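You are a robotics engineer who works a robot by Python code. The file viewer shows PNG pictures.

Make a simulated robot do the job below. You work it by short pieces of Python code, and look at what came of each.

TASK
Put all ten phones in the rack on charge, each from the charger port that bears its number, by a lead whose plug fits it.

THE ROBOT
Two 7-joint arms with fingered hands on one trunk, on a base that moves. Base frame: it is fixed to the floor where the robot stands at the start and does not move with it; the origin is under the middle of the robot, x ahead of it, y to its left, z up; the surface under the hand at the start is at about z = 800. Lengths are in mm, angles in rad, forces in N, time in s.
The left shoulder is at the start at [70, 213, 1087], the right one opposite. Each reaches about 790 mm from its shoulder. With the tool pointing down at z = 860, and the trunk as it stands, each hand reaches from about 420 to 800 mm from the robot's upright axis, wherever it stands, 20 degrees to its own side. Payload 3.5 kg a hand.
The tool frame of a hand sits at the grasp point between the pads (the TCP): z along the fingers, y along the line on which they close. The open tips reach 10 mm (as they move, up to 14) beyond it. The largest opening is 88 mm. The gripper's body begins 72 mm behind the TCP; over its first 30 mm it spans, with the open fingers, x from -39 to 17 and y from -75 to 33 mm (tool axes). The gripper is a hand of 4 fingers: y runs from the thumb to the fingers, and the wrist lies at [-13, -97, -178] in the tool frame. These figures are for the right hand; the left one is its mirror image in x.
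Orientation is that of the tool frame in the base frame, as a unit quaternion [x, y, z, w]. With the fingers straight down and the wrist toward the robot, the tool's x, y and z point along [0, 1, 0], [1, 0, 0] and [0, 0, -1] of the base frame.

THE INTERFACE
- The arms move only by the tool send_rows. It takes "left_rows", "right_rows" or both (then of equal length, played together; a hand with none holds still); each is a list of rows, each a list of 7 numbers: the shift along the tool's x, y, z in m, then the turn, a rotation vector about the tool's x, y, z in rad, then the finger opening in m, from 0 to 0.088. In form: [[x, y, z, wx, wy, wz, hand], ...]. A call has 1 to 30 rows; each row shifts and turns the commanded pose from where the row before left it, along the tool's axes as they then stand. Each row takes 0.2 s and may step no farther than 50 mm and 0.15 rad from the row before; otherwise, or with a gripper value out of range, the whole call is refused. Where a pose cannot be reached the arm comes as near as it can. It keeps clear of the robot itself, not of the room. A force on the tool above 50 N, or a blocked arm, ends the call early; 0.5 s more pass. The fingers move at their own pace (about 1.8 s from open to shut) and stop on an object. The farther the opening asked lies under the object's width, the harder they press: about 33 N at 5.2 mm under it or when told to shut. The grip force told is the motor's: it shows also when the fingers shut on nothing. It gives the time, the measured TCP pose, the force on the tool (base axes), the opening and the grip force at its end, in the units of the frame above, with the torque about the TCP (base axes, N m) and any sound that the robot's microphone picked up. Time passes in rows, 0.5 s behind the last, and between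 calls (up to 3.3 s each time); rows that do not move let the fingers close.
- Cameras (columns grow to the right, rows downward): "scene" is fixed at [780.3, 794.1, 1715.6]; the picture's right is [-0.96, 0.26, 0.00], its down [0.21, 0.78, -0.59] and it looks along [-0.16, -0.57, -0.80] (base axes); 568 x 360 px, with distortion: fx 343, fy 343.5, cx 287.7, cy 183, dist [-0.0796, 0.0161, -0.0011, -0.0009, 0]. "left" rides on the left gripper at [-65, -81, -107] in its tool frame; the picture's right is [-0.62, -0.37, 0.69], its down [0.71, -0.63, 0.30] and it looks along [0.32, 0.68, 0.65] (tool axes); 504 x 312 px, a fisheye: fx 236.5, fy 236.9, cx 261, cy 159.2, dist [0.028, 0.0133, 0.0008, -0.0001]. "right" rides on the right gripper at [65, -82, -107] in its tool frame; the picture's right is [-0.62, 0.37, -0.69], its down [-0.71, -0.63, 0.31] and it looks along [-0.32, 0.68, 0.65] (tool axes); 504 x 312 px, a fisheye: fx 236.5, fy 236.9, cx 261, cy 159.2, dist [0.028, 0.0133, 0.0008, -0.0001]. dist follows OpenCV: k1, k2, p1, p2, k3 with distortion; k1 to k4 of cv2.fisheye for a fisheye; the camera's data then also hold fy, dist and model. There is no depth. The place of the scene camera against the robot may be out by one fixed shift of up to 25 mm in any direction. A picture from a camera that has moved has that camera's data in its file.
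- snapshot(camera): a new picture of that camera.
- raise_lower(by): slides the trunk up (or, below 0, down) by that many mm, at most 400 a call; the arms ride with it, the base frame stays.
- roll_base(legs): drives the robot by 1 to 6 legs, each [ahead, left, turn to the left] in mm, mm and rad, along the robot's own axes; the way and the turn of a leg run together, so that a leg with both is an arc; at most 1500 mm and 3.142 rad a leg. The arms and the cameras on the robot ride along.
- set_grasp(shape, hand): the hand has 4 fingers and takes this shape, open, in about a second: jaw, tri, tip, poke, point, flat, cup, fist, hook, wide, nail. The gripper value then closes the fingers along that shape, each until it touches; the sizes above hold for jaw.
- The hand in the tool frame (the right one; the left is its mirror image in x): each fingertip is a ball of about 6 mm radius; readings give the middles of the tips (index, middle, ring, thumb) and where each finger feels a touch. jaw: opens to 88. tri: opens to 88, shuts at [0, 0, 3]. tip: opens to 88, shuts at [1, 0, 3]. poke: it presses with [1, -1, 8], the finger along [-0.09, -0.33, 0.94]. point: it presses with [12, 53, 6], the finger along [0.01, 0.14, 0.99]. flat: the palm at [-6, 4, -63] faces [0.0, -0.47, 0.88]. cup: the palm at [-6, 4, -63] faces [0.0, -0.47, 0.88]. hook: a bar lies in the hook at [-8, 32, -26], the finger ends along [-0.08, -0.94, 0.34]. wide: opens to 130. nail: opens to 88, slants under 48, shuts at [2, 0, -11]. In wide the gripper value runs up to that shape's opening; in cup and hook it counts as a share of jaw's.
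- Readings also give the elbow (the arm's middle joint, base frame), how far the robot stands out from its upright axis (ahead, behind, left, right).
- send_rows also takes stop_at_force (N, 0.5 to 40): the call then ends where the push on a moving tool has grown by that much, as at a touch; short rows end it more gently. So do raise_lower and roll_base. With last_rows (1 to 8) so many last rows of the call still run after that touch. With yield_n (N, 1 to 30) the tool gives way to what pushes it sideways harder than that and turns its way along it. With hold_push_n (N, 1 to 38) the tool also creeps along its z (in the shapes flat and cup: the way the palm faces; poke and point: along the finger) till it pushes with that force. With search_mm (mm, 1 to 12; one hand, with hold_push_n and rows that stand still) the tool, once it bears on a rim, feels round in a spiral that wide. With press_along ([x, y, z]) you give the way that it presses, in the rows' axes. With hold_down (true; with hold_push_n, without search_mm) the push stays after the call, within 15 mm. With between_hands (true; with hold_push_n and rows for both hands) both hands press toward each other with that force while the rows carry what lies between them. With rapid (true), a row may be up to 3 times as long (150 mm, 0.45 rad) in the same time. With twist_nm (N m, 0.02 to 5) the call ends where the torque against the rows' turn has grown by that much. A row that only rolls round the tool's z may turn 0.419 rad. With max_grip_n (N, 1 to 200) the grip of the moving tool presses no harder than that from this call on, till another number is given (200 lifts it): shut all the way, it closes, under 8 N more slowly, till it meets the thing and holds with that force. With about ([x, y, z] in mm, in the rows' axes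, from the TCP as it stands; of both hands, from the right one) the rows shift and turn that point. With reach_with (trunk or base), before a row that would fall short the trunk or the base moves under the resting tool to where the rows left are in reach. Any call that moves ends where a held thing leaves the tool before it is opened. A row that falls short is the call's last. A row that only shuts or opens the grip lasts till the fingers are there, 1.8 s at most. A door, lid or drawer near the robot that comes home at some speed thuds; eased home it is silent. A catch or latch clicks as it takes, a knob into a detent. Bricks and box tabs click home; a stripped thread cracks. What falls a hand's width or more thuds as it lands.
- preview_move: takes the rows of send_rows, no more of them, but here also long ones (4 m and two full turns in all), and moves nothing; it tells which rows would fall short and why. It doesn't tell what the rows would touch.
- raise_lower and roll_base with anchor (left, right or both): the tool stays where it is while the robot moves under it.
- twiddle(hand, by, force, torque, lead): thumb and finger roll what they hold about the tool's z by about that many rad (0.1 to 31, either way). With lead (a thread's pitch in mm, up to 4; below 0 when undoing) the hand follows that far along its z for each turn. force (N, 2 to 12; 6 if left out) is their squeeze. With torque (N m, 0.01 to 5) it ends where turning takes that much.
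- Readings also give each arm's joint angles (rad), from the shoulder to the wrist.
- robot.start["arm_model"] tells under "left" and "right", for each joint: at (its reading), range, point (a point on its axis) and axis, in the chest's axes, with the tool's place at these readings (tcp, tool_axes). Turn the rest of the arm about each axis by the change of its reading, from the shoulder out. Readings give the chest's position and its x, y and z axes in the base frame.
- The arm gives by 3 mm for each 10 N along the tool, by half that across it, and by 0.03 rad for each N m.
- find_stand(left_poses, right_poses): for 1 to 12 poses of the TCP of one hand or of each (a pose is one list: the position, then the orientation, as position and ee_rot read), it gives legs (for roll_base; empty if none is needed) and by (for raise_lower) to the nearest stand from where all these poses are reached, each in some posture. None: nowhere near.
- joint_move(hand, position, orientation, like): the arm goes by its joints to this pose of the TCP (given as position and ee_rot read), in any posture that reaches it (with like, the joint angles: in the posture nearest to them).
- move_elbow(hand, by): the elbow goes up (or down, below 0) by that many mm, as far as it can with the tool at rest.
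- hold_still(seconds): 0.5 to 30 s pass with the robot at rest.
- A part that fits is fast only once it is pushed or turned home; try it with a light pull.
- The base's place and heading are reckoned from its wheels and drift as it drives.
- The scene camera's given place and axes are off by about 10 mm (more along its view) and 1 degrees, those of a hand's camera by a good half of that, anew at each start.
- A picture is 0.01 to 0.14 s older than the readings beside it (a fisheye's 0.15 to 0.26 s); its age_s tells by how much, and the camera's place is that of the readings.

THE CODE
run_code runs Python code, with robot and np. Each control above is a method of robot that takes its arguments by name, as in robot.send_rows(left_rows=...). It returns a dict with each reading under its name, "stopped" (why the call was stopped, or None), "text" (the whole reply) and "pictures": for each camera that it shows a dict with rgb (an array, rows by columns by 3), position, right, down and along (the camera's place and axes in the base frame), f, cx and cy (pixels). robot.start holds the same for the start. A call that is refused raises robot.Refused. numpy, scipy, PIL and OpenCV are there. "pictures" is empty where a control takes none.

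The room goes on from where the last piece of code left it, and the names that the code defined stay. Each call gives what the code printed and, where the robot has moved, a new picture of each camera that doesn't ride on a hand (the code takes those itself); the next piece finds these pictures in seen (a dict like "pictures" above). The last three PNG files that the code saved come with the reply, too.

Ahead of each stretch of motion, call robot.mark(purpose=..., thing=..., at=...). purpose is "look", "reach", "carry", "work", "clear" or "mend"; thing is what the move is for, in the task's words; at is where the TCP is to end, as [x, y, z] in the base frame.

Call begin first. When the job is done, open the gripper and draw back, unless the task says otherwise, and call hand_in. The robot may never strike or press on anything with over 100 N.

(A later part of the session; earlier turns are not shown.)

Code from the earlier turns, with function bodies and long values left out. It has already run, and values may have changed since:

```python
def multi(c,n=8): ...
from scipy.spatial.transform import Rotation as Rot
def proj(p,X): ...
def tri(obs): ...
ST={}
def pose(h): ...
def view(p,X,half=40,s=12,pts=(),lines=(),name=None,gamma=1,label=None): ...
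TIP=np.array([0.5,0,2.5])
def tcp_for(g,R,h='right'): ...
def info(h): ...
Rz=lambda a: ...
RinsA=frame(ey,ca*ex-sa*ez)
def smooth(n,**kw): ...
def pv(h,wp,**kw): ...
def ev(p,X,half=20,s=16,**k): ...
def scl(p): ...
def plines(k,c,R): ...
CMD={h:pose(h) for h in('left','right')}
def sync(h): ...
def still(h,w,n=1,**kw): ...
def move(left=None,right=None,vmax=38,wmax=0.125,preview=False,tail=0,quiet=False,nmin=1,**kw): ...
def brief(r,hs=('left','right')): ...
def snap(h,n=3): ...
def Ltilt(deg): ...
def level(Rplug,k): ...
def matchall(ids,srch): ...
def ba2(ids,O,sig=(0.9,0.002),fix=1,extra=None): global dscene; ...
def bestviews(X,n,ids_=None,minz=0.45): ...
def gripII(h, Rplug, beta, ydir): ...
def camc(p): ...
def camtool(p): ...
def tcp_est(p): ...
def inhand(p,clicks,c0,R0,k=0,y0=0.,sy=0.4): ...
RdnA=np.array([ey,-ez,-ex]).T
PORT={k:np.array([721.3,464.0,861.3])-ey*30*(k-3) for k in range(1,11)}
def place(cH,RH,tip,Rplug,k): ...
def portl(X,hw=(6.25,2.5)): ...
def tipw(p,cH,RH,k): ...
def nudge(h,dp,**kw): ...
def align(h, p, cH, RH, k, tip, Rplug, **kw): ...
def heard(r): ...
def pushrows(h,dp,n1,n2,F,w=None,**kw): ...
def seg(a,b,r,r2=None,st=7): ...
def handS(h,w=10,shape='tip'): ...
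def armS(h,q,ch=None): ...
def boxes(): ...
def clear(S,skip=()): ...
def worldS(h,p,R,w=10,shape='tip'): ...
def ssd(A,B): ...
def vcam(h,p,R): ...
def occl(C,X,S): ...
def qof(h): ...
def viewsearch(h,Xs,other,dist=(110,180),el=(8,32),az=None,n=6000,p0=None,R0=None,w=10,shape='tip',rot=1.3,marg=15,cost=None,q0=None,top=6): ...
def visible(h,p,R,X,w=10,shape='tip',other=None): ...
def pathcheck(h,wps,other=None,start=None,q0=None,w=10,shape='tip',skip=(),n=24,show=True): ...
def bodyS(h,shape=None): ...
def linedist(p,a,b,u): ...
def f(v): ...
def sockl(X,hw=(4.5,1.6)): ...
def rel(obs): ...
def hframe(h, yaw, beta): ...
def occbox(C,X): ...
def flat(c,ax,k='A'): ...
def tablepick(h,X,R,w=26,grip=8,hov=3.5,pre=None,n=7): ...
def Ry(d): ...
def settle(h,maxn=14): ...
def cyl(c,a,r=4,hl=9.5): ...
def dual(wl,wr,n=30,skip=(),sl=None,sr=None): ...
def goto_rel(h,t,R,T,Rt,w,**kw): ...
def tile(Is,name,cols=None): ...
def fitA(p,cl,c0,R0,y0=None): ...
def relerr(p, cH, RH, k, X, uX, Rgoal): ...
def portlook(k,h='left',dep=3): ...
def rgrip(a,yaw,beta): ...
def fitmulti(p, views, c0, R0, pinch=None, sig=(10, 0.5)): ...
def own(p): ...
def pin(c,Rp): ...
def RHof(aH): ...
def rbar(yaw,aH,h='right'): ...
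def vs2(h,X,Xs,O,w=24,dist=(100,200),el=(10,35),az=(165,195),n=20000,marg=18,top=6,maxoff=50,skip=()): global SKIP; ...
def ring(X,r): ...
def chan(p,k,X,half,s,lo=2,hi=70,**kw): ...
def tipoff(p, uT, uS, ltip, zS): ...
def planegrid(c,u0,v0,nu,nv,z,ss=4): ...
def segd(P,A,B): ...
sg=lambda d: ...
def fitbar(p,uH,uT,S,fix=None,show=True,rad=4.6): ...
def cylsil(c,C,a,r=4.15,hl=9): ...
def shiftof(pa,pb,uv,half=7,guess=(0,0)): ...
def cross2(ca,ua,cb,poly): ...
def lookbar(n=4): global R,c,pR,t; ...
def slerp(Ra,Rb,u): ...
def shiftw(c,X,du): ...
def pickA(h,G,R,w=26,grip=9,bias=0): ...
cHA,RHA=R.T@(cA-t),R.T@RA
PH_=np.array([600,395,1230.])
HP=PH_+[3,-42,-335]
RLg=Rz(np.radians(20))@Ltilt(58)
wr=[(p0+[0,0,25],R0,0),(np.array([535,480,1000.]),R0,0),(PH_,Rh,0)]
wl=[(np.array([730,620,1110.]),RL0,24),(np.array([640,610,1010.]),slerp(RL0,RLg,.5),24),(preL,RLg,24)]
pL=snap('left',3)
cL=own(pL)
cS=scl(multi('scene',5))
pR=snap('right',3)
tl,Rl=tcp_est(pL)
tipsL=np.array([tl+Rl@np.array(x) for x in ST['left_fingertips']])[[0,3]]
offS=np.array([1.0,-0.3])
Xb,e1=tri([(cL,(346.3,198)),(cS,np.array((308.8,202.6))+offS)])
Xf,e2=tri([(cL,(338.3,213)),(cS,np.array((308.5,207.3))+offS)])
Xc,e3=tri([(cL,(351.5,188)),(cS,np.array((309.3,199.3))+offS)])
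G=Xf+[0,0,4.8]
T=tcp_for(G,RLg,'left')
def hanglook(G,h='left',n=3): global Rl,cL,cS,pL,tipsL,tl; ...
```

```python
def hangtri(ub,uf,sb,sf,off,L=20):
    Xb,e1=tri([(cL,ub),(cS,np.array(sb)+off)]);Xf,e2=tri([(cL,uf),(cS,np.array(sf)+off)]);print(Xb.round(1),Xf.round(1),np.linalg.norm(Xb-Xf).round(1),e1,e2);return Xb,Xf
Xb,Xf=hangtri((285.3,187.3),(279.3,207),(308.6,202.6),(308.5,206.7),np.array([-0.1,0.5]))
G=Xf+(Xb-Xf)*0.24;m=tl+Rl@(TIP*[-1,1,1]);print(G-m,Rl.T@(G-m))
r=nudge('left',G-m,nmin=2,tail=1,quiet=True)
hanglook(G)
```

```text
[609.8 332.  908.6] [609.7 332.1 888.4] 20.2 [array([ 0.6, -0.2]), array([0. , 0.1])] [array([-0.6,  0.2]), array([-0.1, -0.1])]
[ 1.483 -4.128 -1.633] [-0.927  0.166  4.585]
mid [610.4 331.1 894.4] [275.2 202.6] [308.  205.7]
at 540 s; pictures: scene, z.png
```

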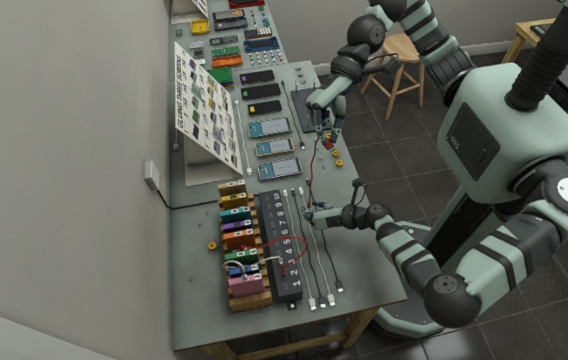

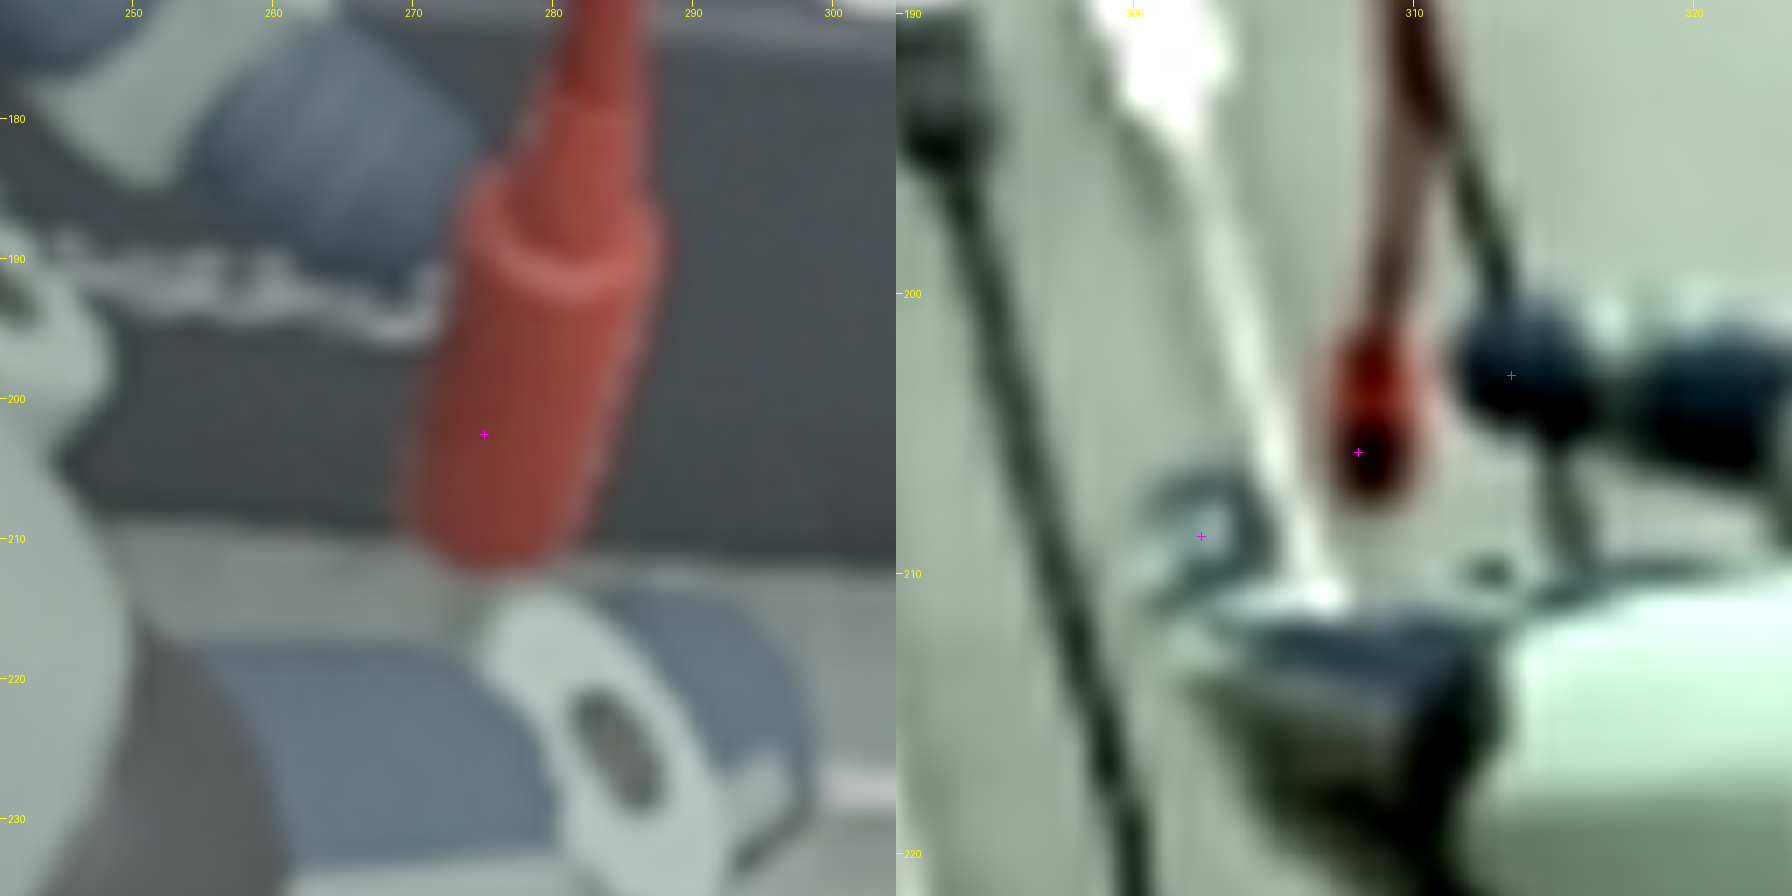

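```python
r=still('left',0,1,max_grip_n=8);brief(r);info('left')
pL=snap('left',3);cL=own(pL);pR=snap('right',4);cS=scl(multi('scene',6))
tile([view(cL,G,32,14,gamma=0.6),ev(own(pR),(240,198),30,15),ev(cS,pose('right')[0],16,28)],'z.png',2)
```

```text
t 541.8 stopped=None
 left p=[609.9, 333.7, 895.2] F=[-0.05, 0.09, 0.12] w=4.5 g=5.2 q=[ 1.47  0.41  0.97  1.99 -0.27  1.   -0.29]
   touch [[-0.5, 3.4, 2.6], None, None, [0.0, -6.7, 2.4]]
 right p=[600.1, 395.3, 1230.9] F=[0.06, -0.11, -0.13] w=6.6 g=8.8 q=[ 2.51  0.62  1.3   1.94  0.83 -0.14  0.06]
   touch [[-3.2, 10.1, 8.2], None, None, [-0.1, -5.0, 3.8]]
  tips [[-1.1, 6.5, 3.0], [0.3, -10.1, 2.0]] mid [608.9 330.9 894.2] touch [[-0.5, 3.4, 2.6], None, None, [0.0, -6.7, 2.4]]
at 543 s; pictures: scene, z.png
```

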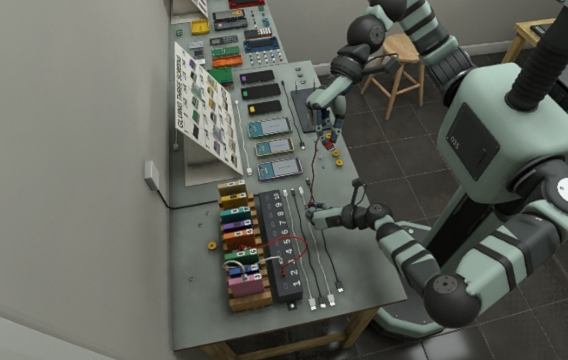

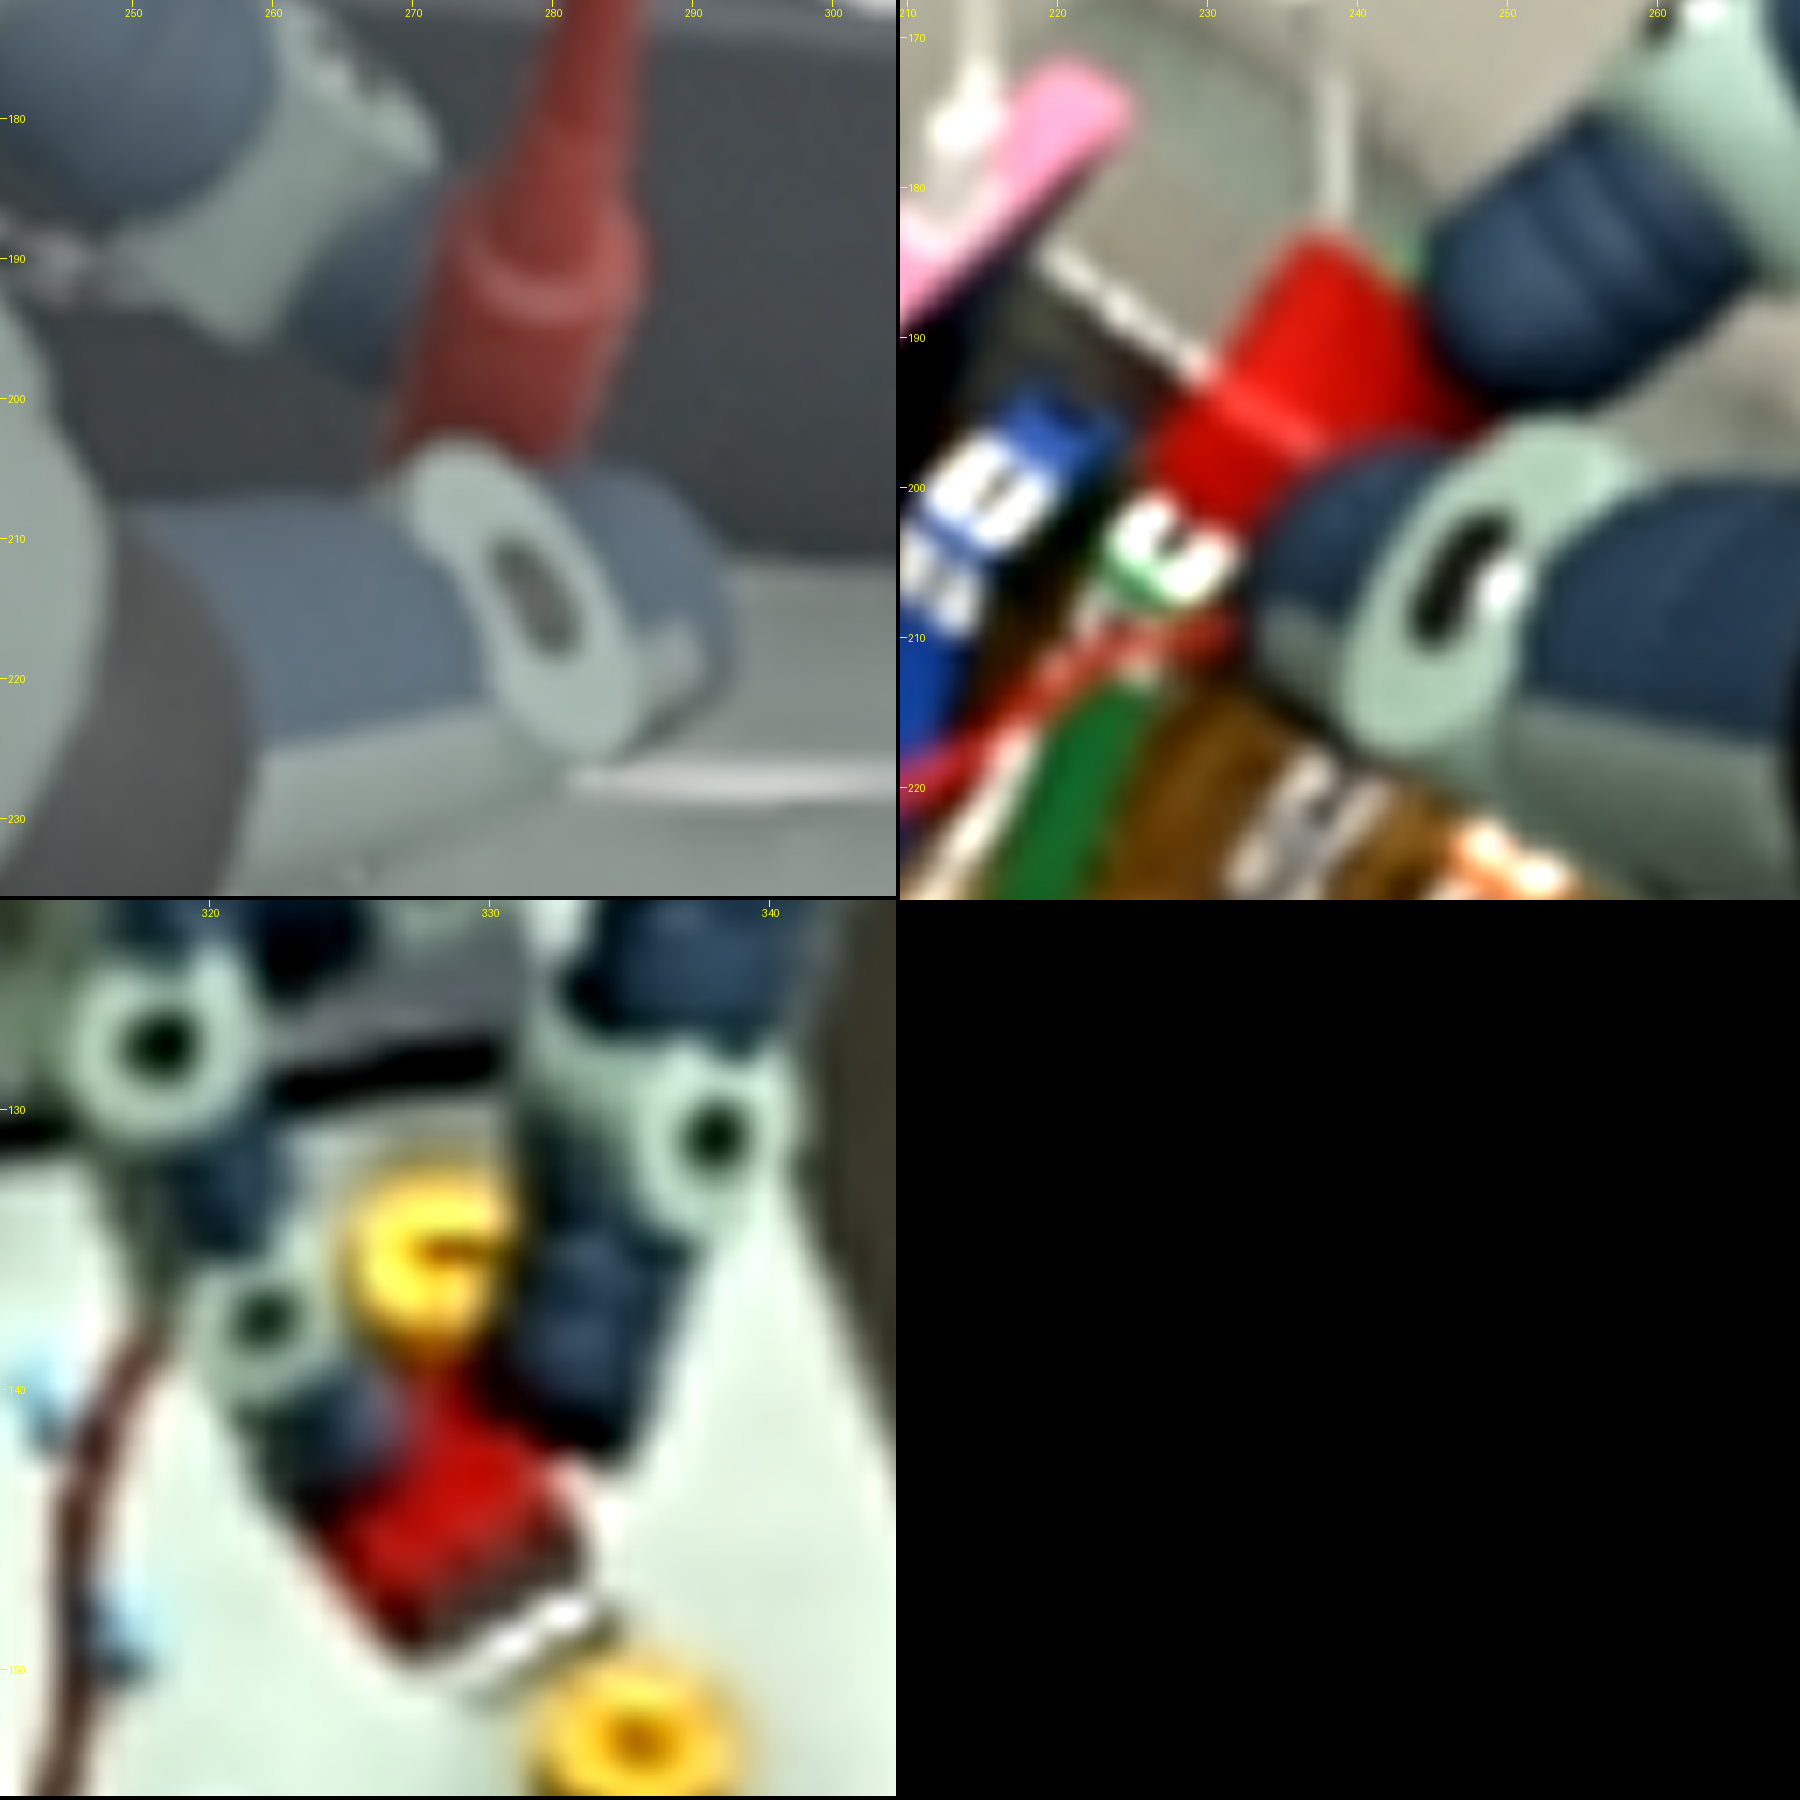

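```python
t,R=tcp_est(pR);c=own(pR)
W,Lh,Th=8,9.5,4
# local axes: x width (+ toward index), y to the tip, z top face
views=[(c,0.4,[((6,18.5,2.25),(224,178.3)),((-6,18.5,2.25),(218.5,184)),((-6,18.5,-2.25),(214.7,190)),((8,9.5,4),(237,182.3)),((-8,9.5,4),(231,193.3)),((-8,9.5,-4),(225,198.7))]),
       (cS,2.0,[((6,18.5,2.25),(328.7,150.5)),((-6,18.5,2.25),(334,147.4)),((8,9.5,4),(326,148)),((-8,9.5,4),(332.3,143.6))])]
cF,RF=fitmulti(pR,views,cHA,RHA,sig=(6,0.6))
print(cF,cHA,np.degrees(Rot.from_matrix(RHA.T@RF).as_rotvec()))
for x in np.array(ST['right_fingertips'])[[0,3]].tolist()+[ST['right_touch'][0],ST['right_touch'][3]]: print((RF.T@(np.array(x)-cF)).round(1))
tile([ev(c,(236,194),26,17,lines=plines('A',t+R@cF,R@RF)),ev(cS,t+R@cF,13,34,lines=plines('A',t+R@cF,R@RF))],'z.png',2)
for s in (1,-1):
    T,Rt=place(cF,RF,PORT[5],RdnA*[s,1,s],'A');print(T.round(),Rt.round(2),np.degrees(Rot.from_matrix(Rt@RinsA.T).as_rotvec()).round())
```

```text
res [ 0.1 -0.5  0.3  0.6  0.8 -0.5 -0.3 -0.  -0.4 -1.3 -0.5  1.8 -0.   0.2  0.2 -0.  -0.6 -0.   0.4 -0.1] offs [-0.  -0.  -0.5 -1. ]
[-1.998  2.565 12.086] [-0.002  1.012  7.543] [19.694 26.679  3.092]
[ 1.7  0.1 11.2]
[-15.1  -1.9   4.1]
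[ 5.4 -2.3  6.3]
[-10.5  -1.4   4.1]
[709. 396. 882.] [[-0.32 -0.41  0.85]
 [-0.17  0.91  0.38]
 [-0.93 -0.03 -0.36]] [  3. -23.  27.]
[729. 411. 882.] [[ 0.32  0.41 -0.85]
 [ 0.17 -0.91 -0.38]
 [-0.93 -0.03 -0.36]] [ -31.   -4. -150.]
at 543 s; pictures: z.png
```

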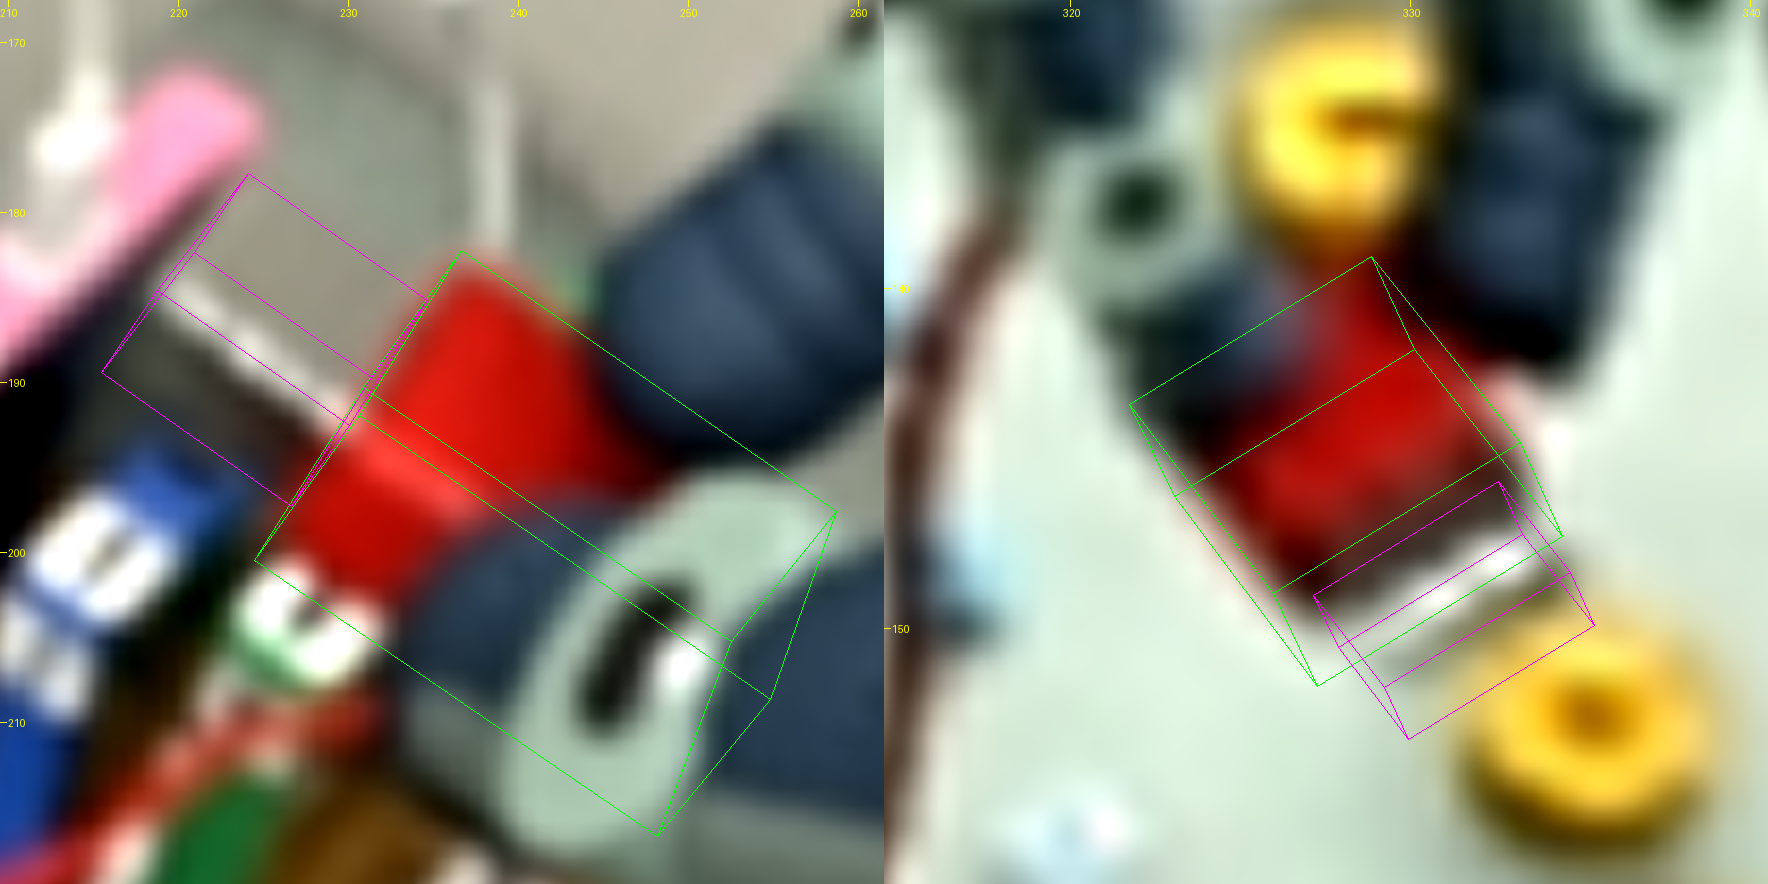

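```python
RL0=CMD['left'][1];RLh=Rz(np.radians(50))@Ltilt(58);PLh=np.array([700,425,1245.])
HA=PLh+[-22,-28,-262]   # expected place of the hanging A body
wl=[(np.array([615,450,1020.]),slerp(RL0,RLh,.2),0),(np.array([670,480,1170.]),slerp(RL0,RLh,.7),0),(PLh,RLh,0)]
R0=CMD['right'][1];Ri=slerp(RinsA,place(cF,RF,PORT[5],RdnA,'A')[1],0.3)
wr=[(np.array([640,290,1170.]),slerp(R0,Ri,.3),0),(np.array([670,300,1050.]),slerp(R0,Ri,.7),0),(HA-Ri@cF+[0,0,12],Ri,0)]
T=dual(wl,wr);print(pv('right',wr),pv('left',wl))
```

```text
mutual 125 at 25; dist [340. 283. 241. 224. 200. 172. 171. 196. 203. 214. 249.]
  left clear 59.1 ('charger', 0.0) ikerr 0.0 margin 0.14 [2.36 0.31 1.39 1.75 1.32 0.37 1.05]
  right clear 101.7 ('teal', 0.93) ikerr 0.0 margin 0.47 [ 2.02  0.56  0.9   1.99  0.08  0.33 -2.29]
every row is in reach every row is in reach
at 543 s; pictures: scene
```

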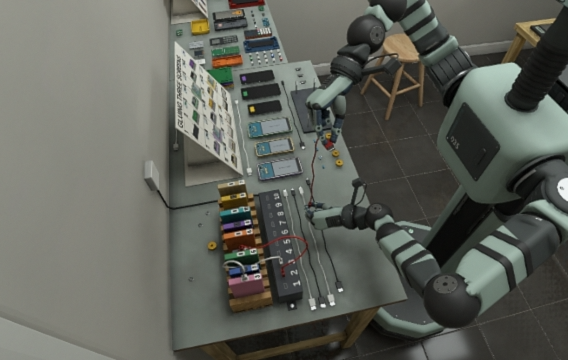

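```python
robot.mark(purpose='mend',thing='A plug of the red lead for phone 5',at=list(map(float,wr[-1][0])))
r=smooth(26,left=wl,right=wr);info('right');info('left')
pL=snap('left',3);cL=own(pL);pR=snap('right',3);cR=own(pR);cS=scl(multi('scene',5));t,R=tcp_est(pR)
tile([view(cL,(280,200),75,6,gamma=0.6),ev(cR,(236,194),30,15,lines=plines('A',t+R@cF,R@RF)),view(cS,(t+PLh)/2,60,7.5,gamma=0.7),view(cL,(252,156),150,3)],'z.png',2)
```

```text
t 548.3 stopped=None
 left p=[701.4, 426.0, 1245.2] F=[0.1, -0.5, -0.8] w=5.4 g=3.4 q=[2.47 0.29 1.25 1.78 1.22 0.3  1.1 ]
   touch [[0.0, 2.9, 1.5], None, None, [0.2, -5.4, 0.7]]
 right p=[665.8, 393.5, 1000.0] F=[0.1, 0.4, -0.1] w=6.7 g=9.0 q=[ 2.    0.58  0.92  2.01  0.09  0.34 -2.31]
   touch [[-2.6, 9.3, 8.6], None, None, [-1.4, -5.8, 4.5]]
  err left [1.4 1.  0.2] [ 0.2 -0.2 -0.1]
  err right [-1.7  0.2 -0.7] [ 0.4 -0.1  0.1]
  tips [[0.8, 8.1, 2.9], [0.3, -9.1, 1.8]] mid [667.4 393.2 998.1] touch [[-2.6, 9.3, 8.6], None, None, [-1.4, -5.8, 4.5]]
  tips [[-1.3, 7.1, 3.9], [0.3, -10.1, 2.0]] mid [ 702.4  423.  1244.1] touch [[0.0, 2.9, 1.5], None, None, [0.2, -5.4, 0.7]]
at 548 s; pictures: scene, z.png
```

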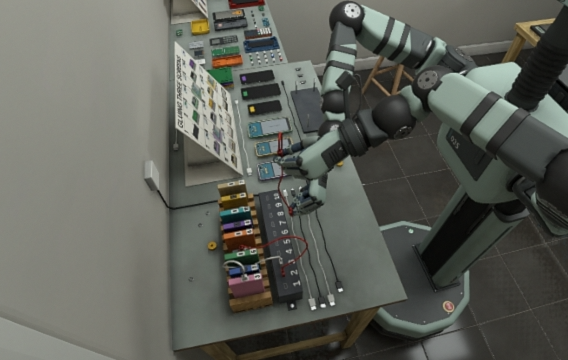

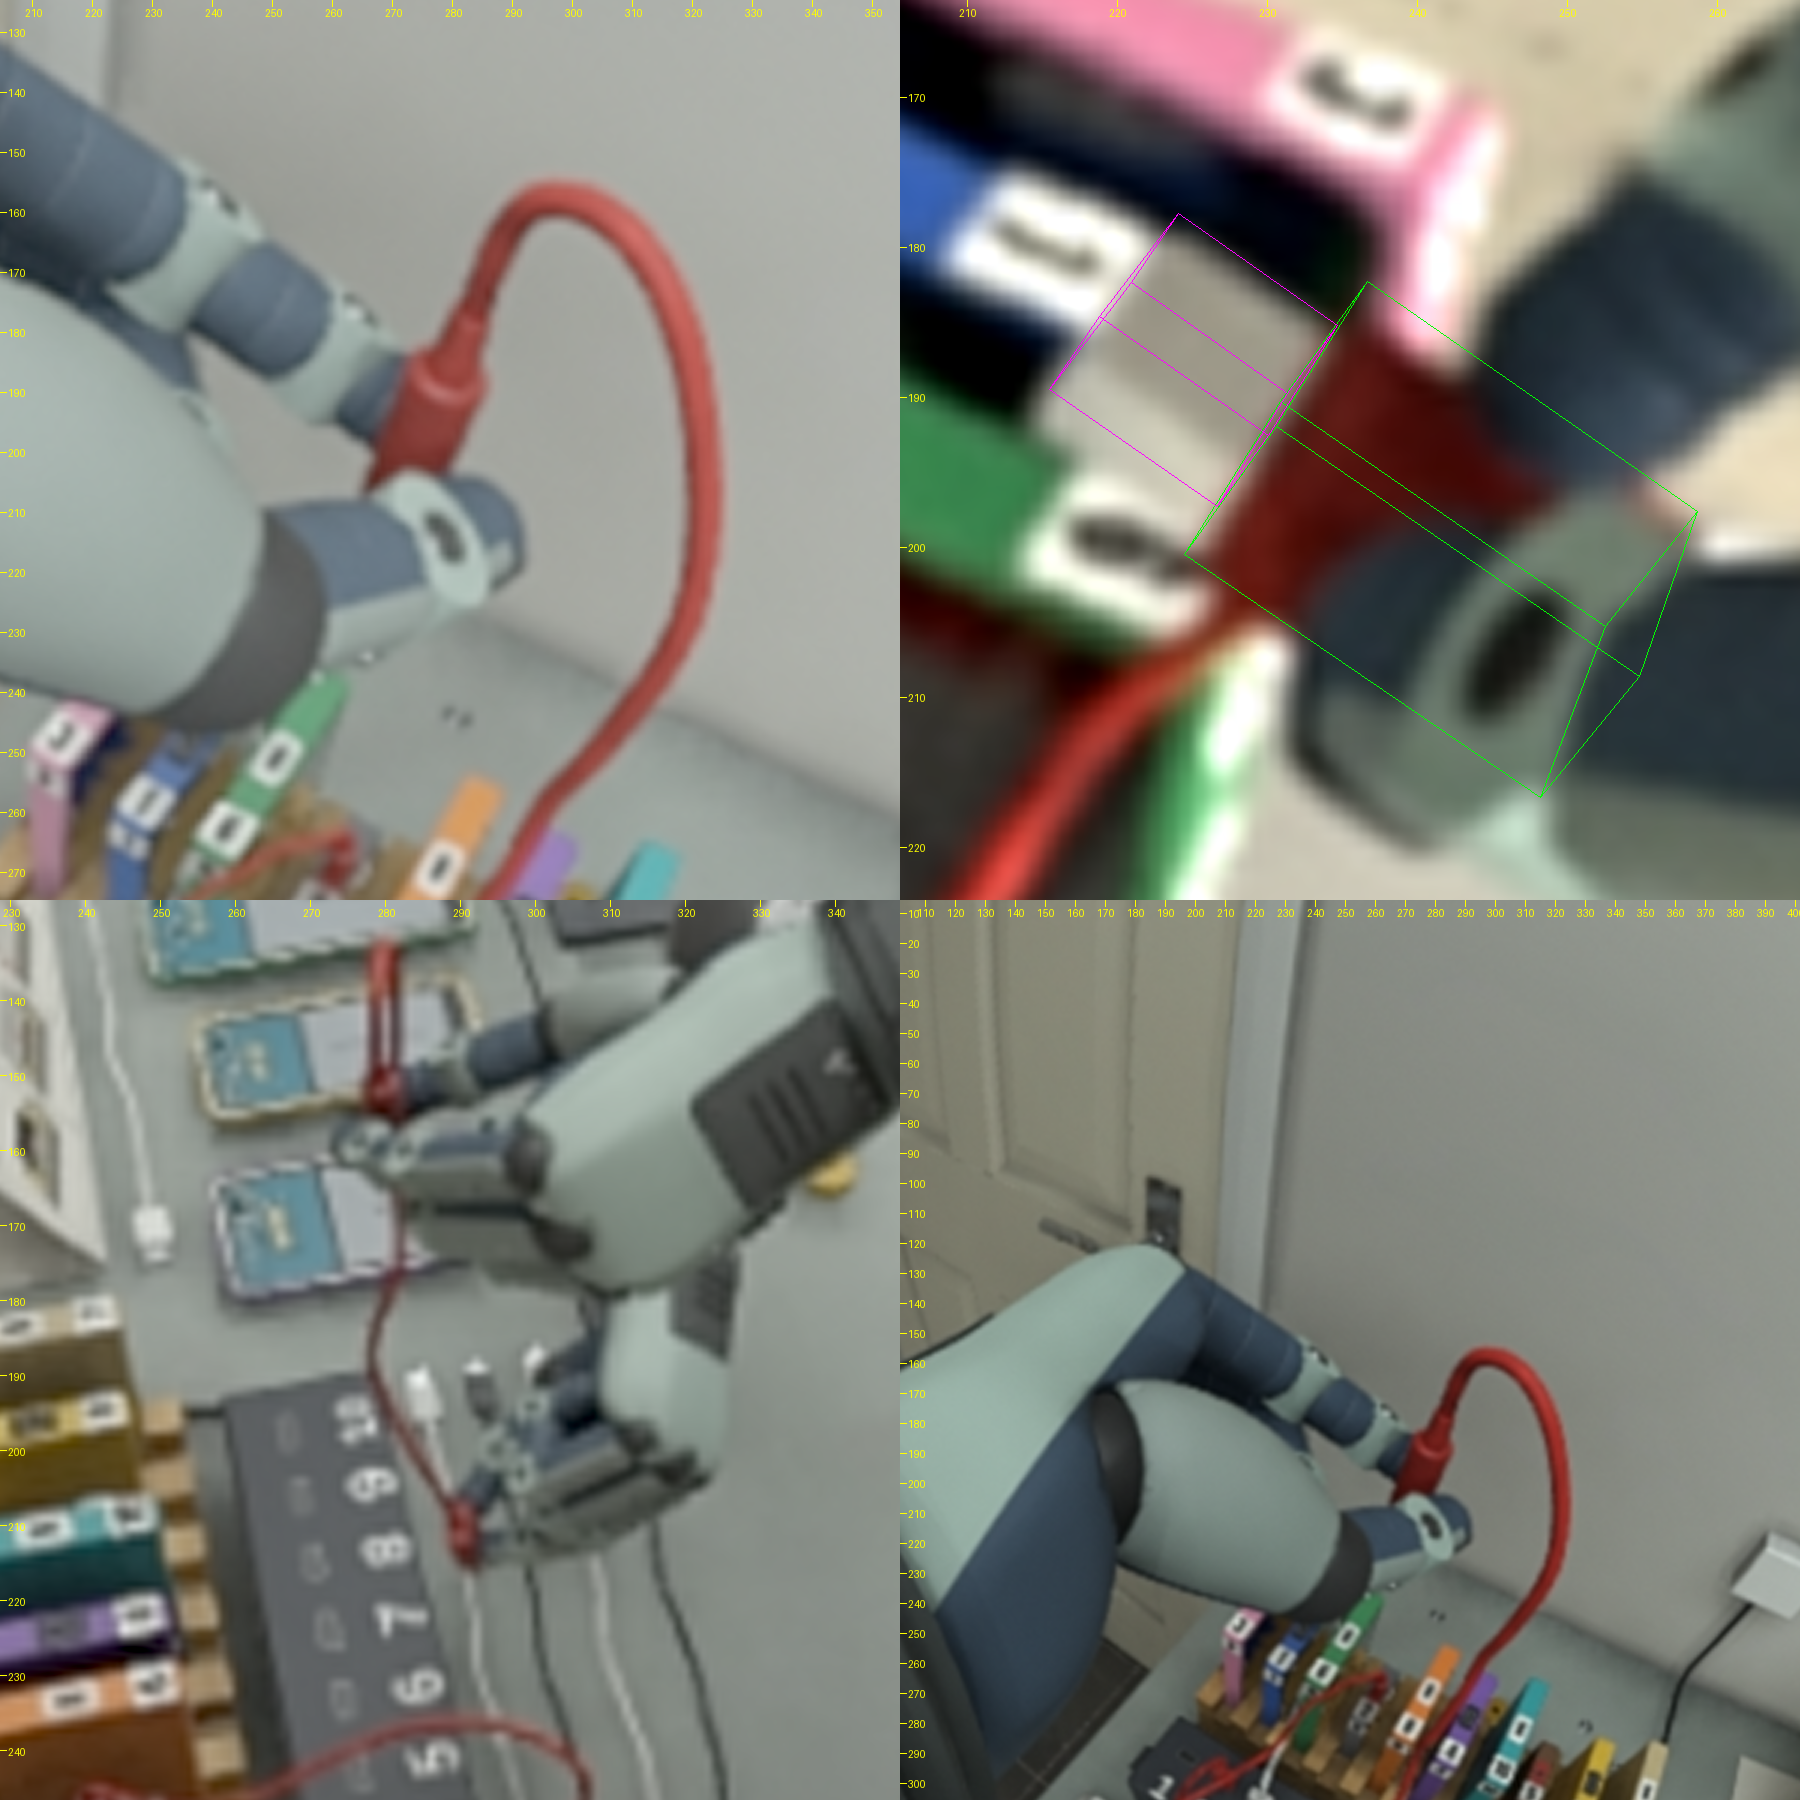

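```python
p0,R0=CMD['right']
r=move(right=(p0+[22,-4,-6],R0,0),nmin=3,quiet=True)
r=move(right=[(p0+[20,-4,-6],R0,30),(p0+[4,-4,-4],RinsA,36)],nmin=5,quiet=True)
settle('right')
pL=snap('left',2);cL2=own(pL);G=p0+[32,-4,-15]
def hanglookR(G,k=None,cR_=None,half=36):
    global pR,cR,cS,t,R,tipsR
    pR=snap('right',3);cR=own(pR);cS=scl(multi('scene',6));t,R=tcp_est(pR);tipsR=np.array([t+R@np.array(x) for x in ST['right_fingertips']])[[0,3]];m=t+R@TIP
    ln=plines(k,*cR_) if k else []
    I=[view(cR,G,half,int(450/half),gamma=0.6,pts=[m],lines=ln),ev(cS,G,18,24,pts=list(tipsR)+[m],lines=ln)];print('mid',m.round(1),proj(cS,tipsR).round(1));return I
tile(hanglookR(G,half=50)+[view(cL2,(280,200),50,9,gamma=0.6)],'z.png',2)
```

```text
settled after 4 3
mid [673.5 390.4 994.4] [[292.9 217.6]
 [289.3 202. ]]
at 552 s; pictures: scene, z.png
```

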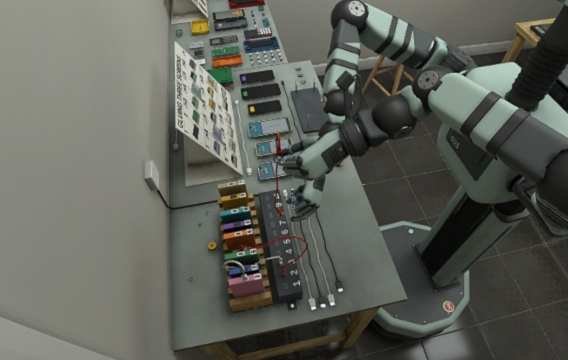

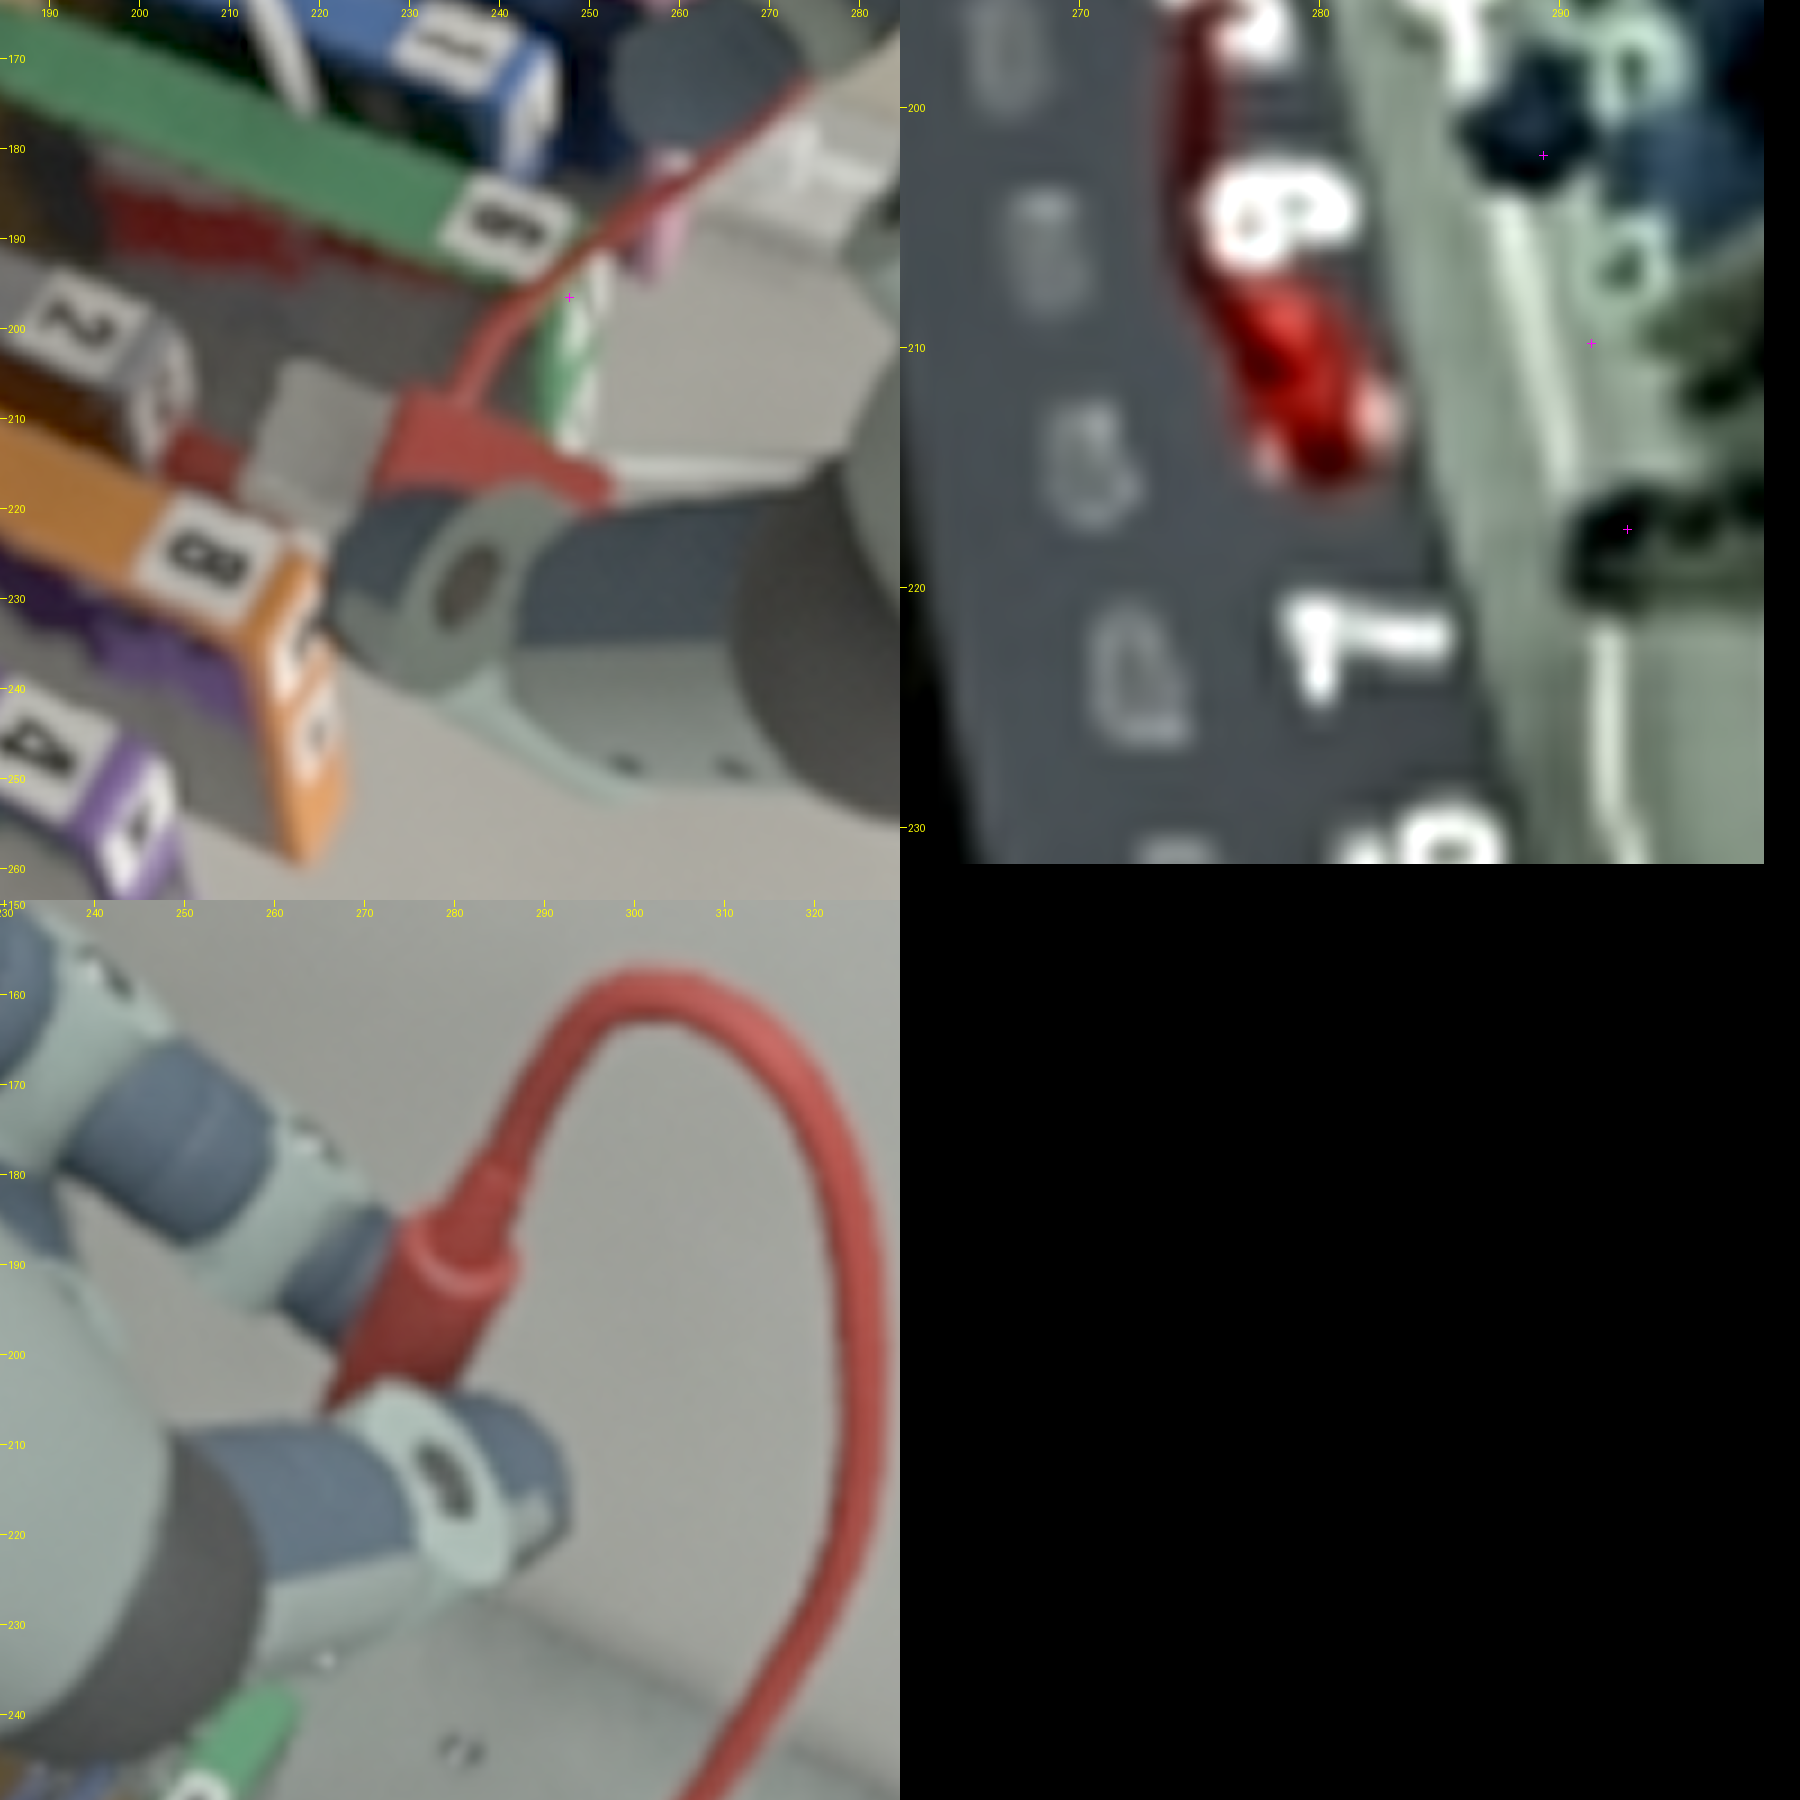

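```python
def fitw(p,views,c0,R0,sig=(15,0.3)):
    t,R=tcp_est(p);cc,RR=fitmulti(p,views,R.T@(np.array(c0)-t),R.T@R0,sig=sig);return t+R@cc,R@RR
cw,Rw=fitw(pR,[(cR,0.3,[((6,18.5,2.25),(217.3,203.3)),((-6,18.5,2.25),(211.3,216.3)),((8,9.5,4),(229.5,206.7)),((8,-9.5,4),(253,216))]),(cS,0.4,[((0,0,0),(280.0,212.6)),((8,9.5,0),(281.2,216.6)),((-8,-9.5,0),(278.8,208.6))])],G,RdnA)
print(cw,np.degrees(Rot.from_matrix(Rw@RdnA.T).as_rotvec()))
Rg=Rw@RdnA.T@RinsA;g=cw-Rw[:,1]*2.0;T=tcp_for(g,Rg)
robot.mark(purpose='mend',thing='A plug of the red lead for phone 5',at=list(map(float,T)))
r=goto_rel('right',t,R,T,Rg,30,nmin=5,quiet=True)
tile(hanglookR(g,'A',(cw,Rw),half=32),'z.png',2);print(g)
```

```text
res [-0.1  0.7 -0.  -0.1  0.2 -0.9 -0.1  0.1 -0.2 -0.2  0.   0.2 -0.4 -0.6] offs [0.  0.1 0.6 0.6]
[702.779 385.065 988.624] [-6.235 15.254 -6.01 ]
mid [702.8 384.4 991. ] [[279.2 219.2]
 [277.8 203.3]]
[703.314 385.251 990.542]
at 554 s; pictures: scene, z.png
```

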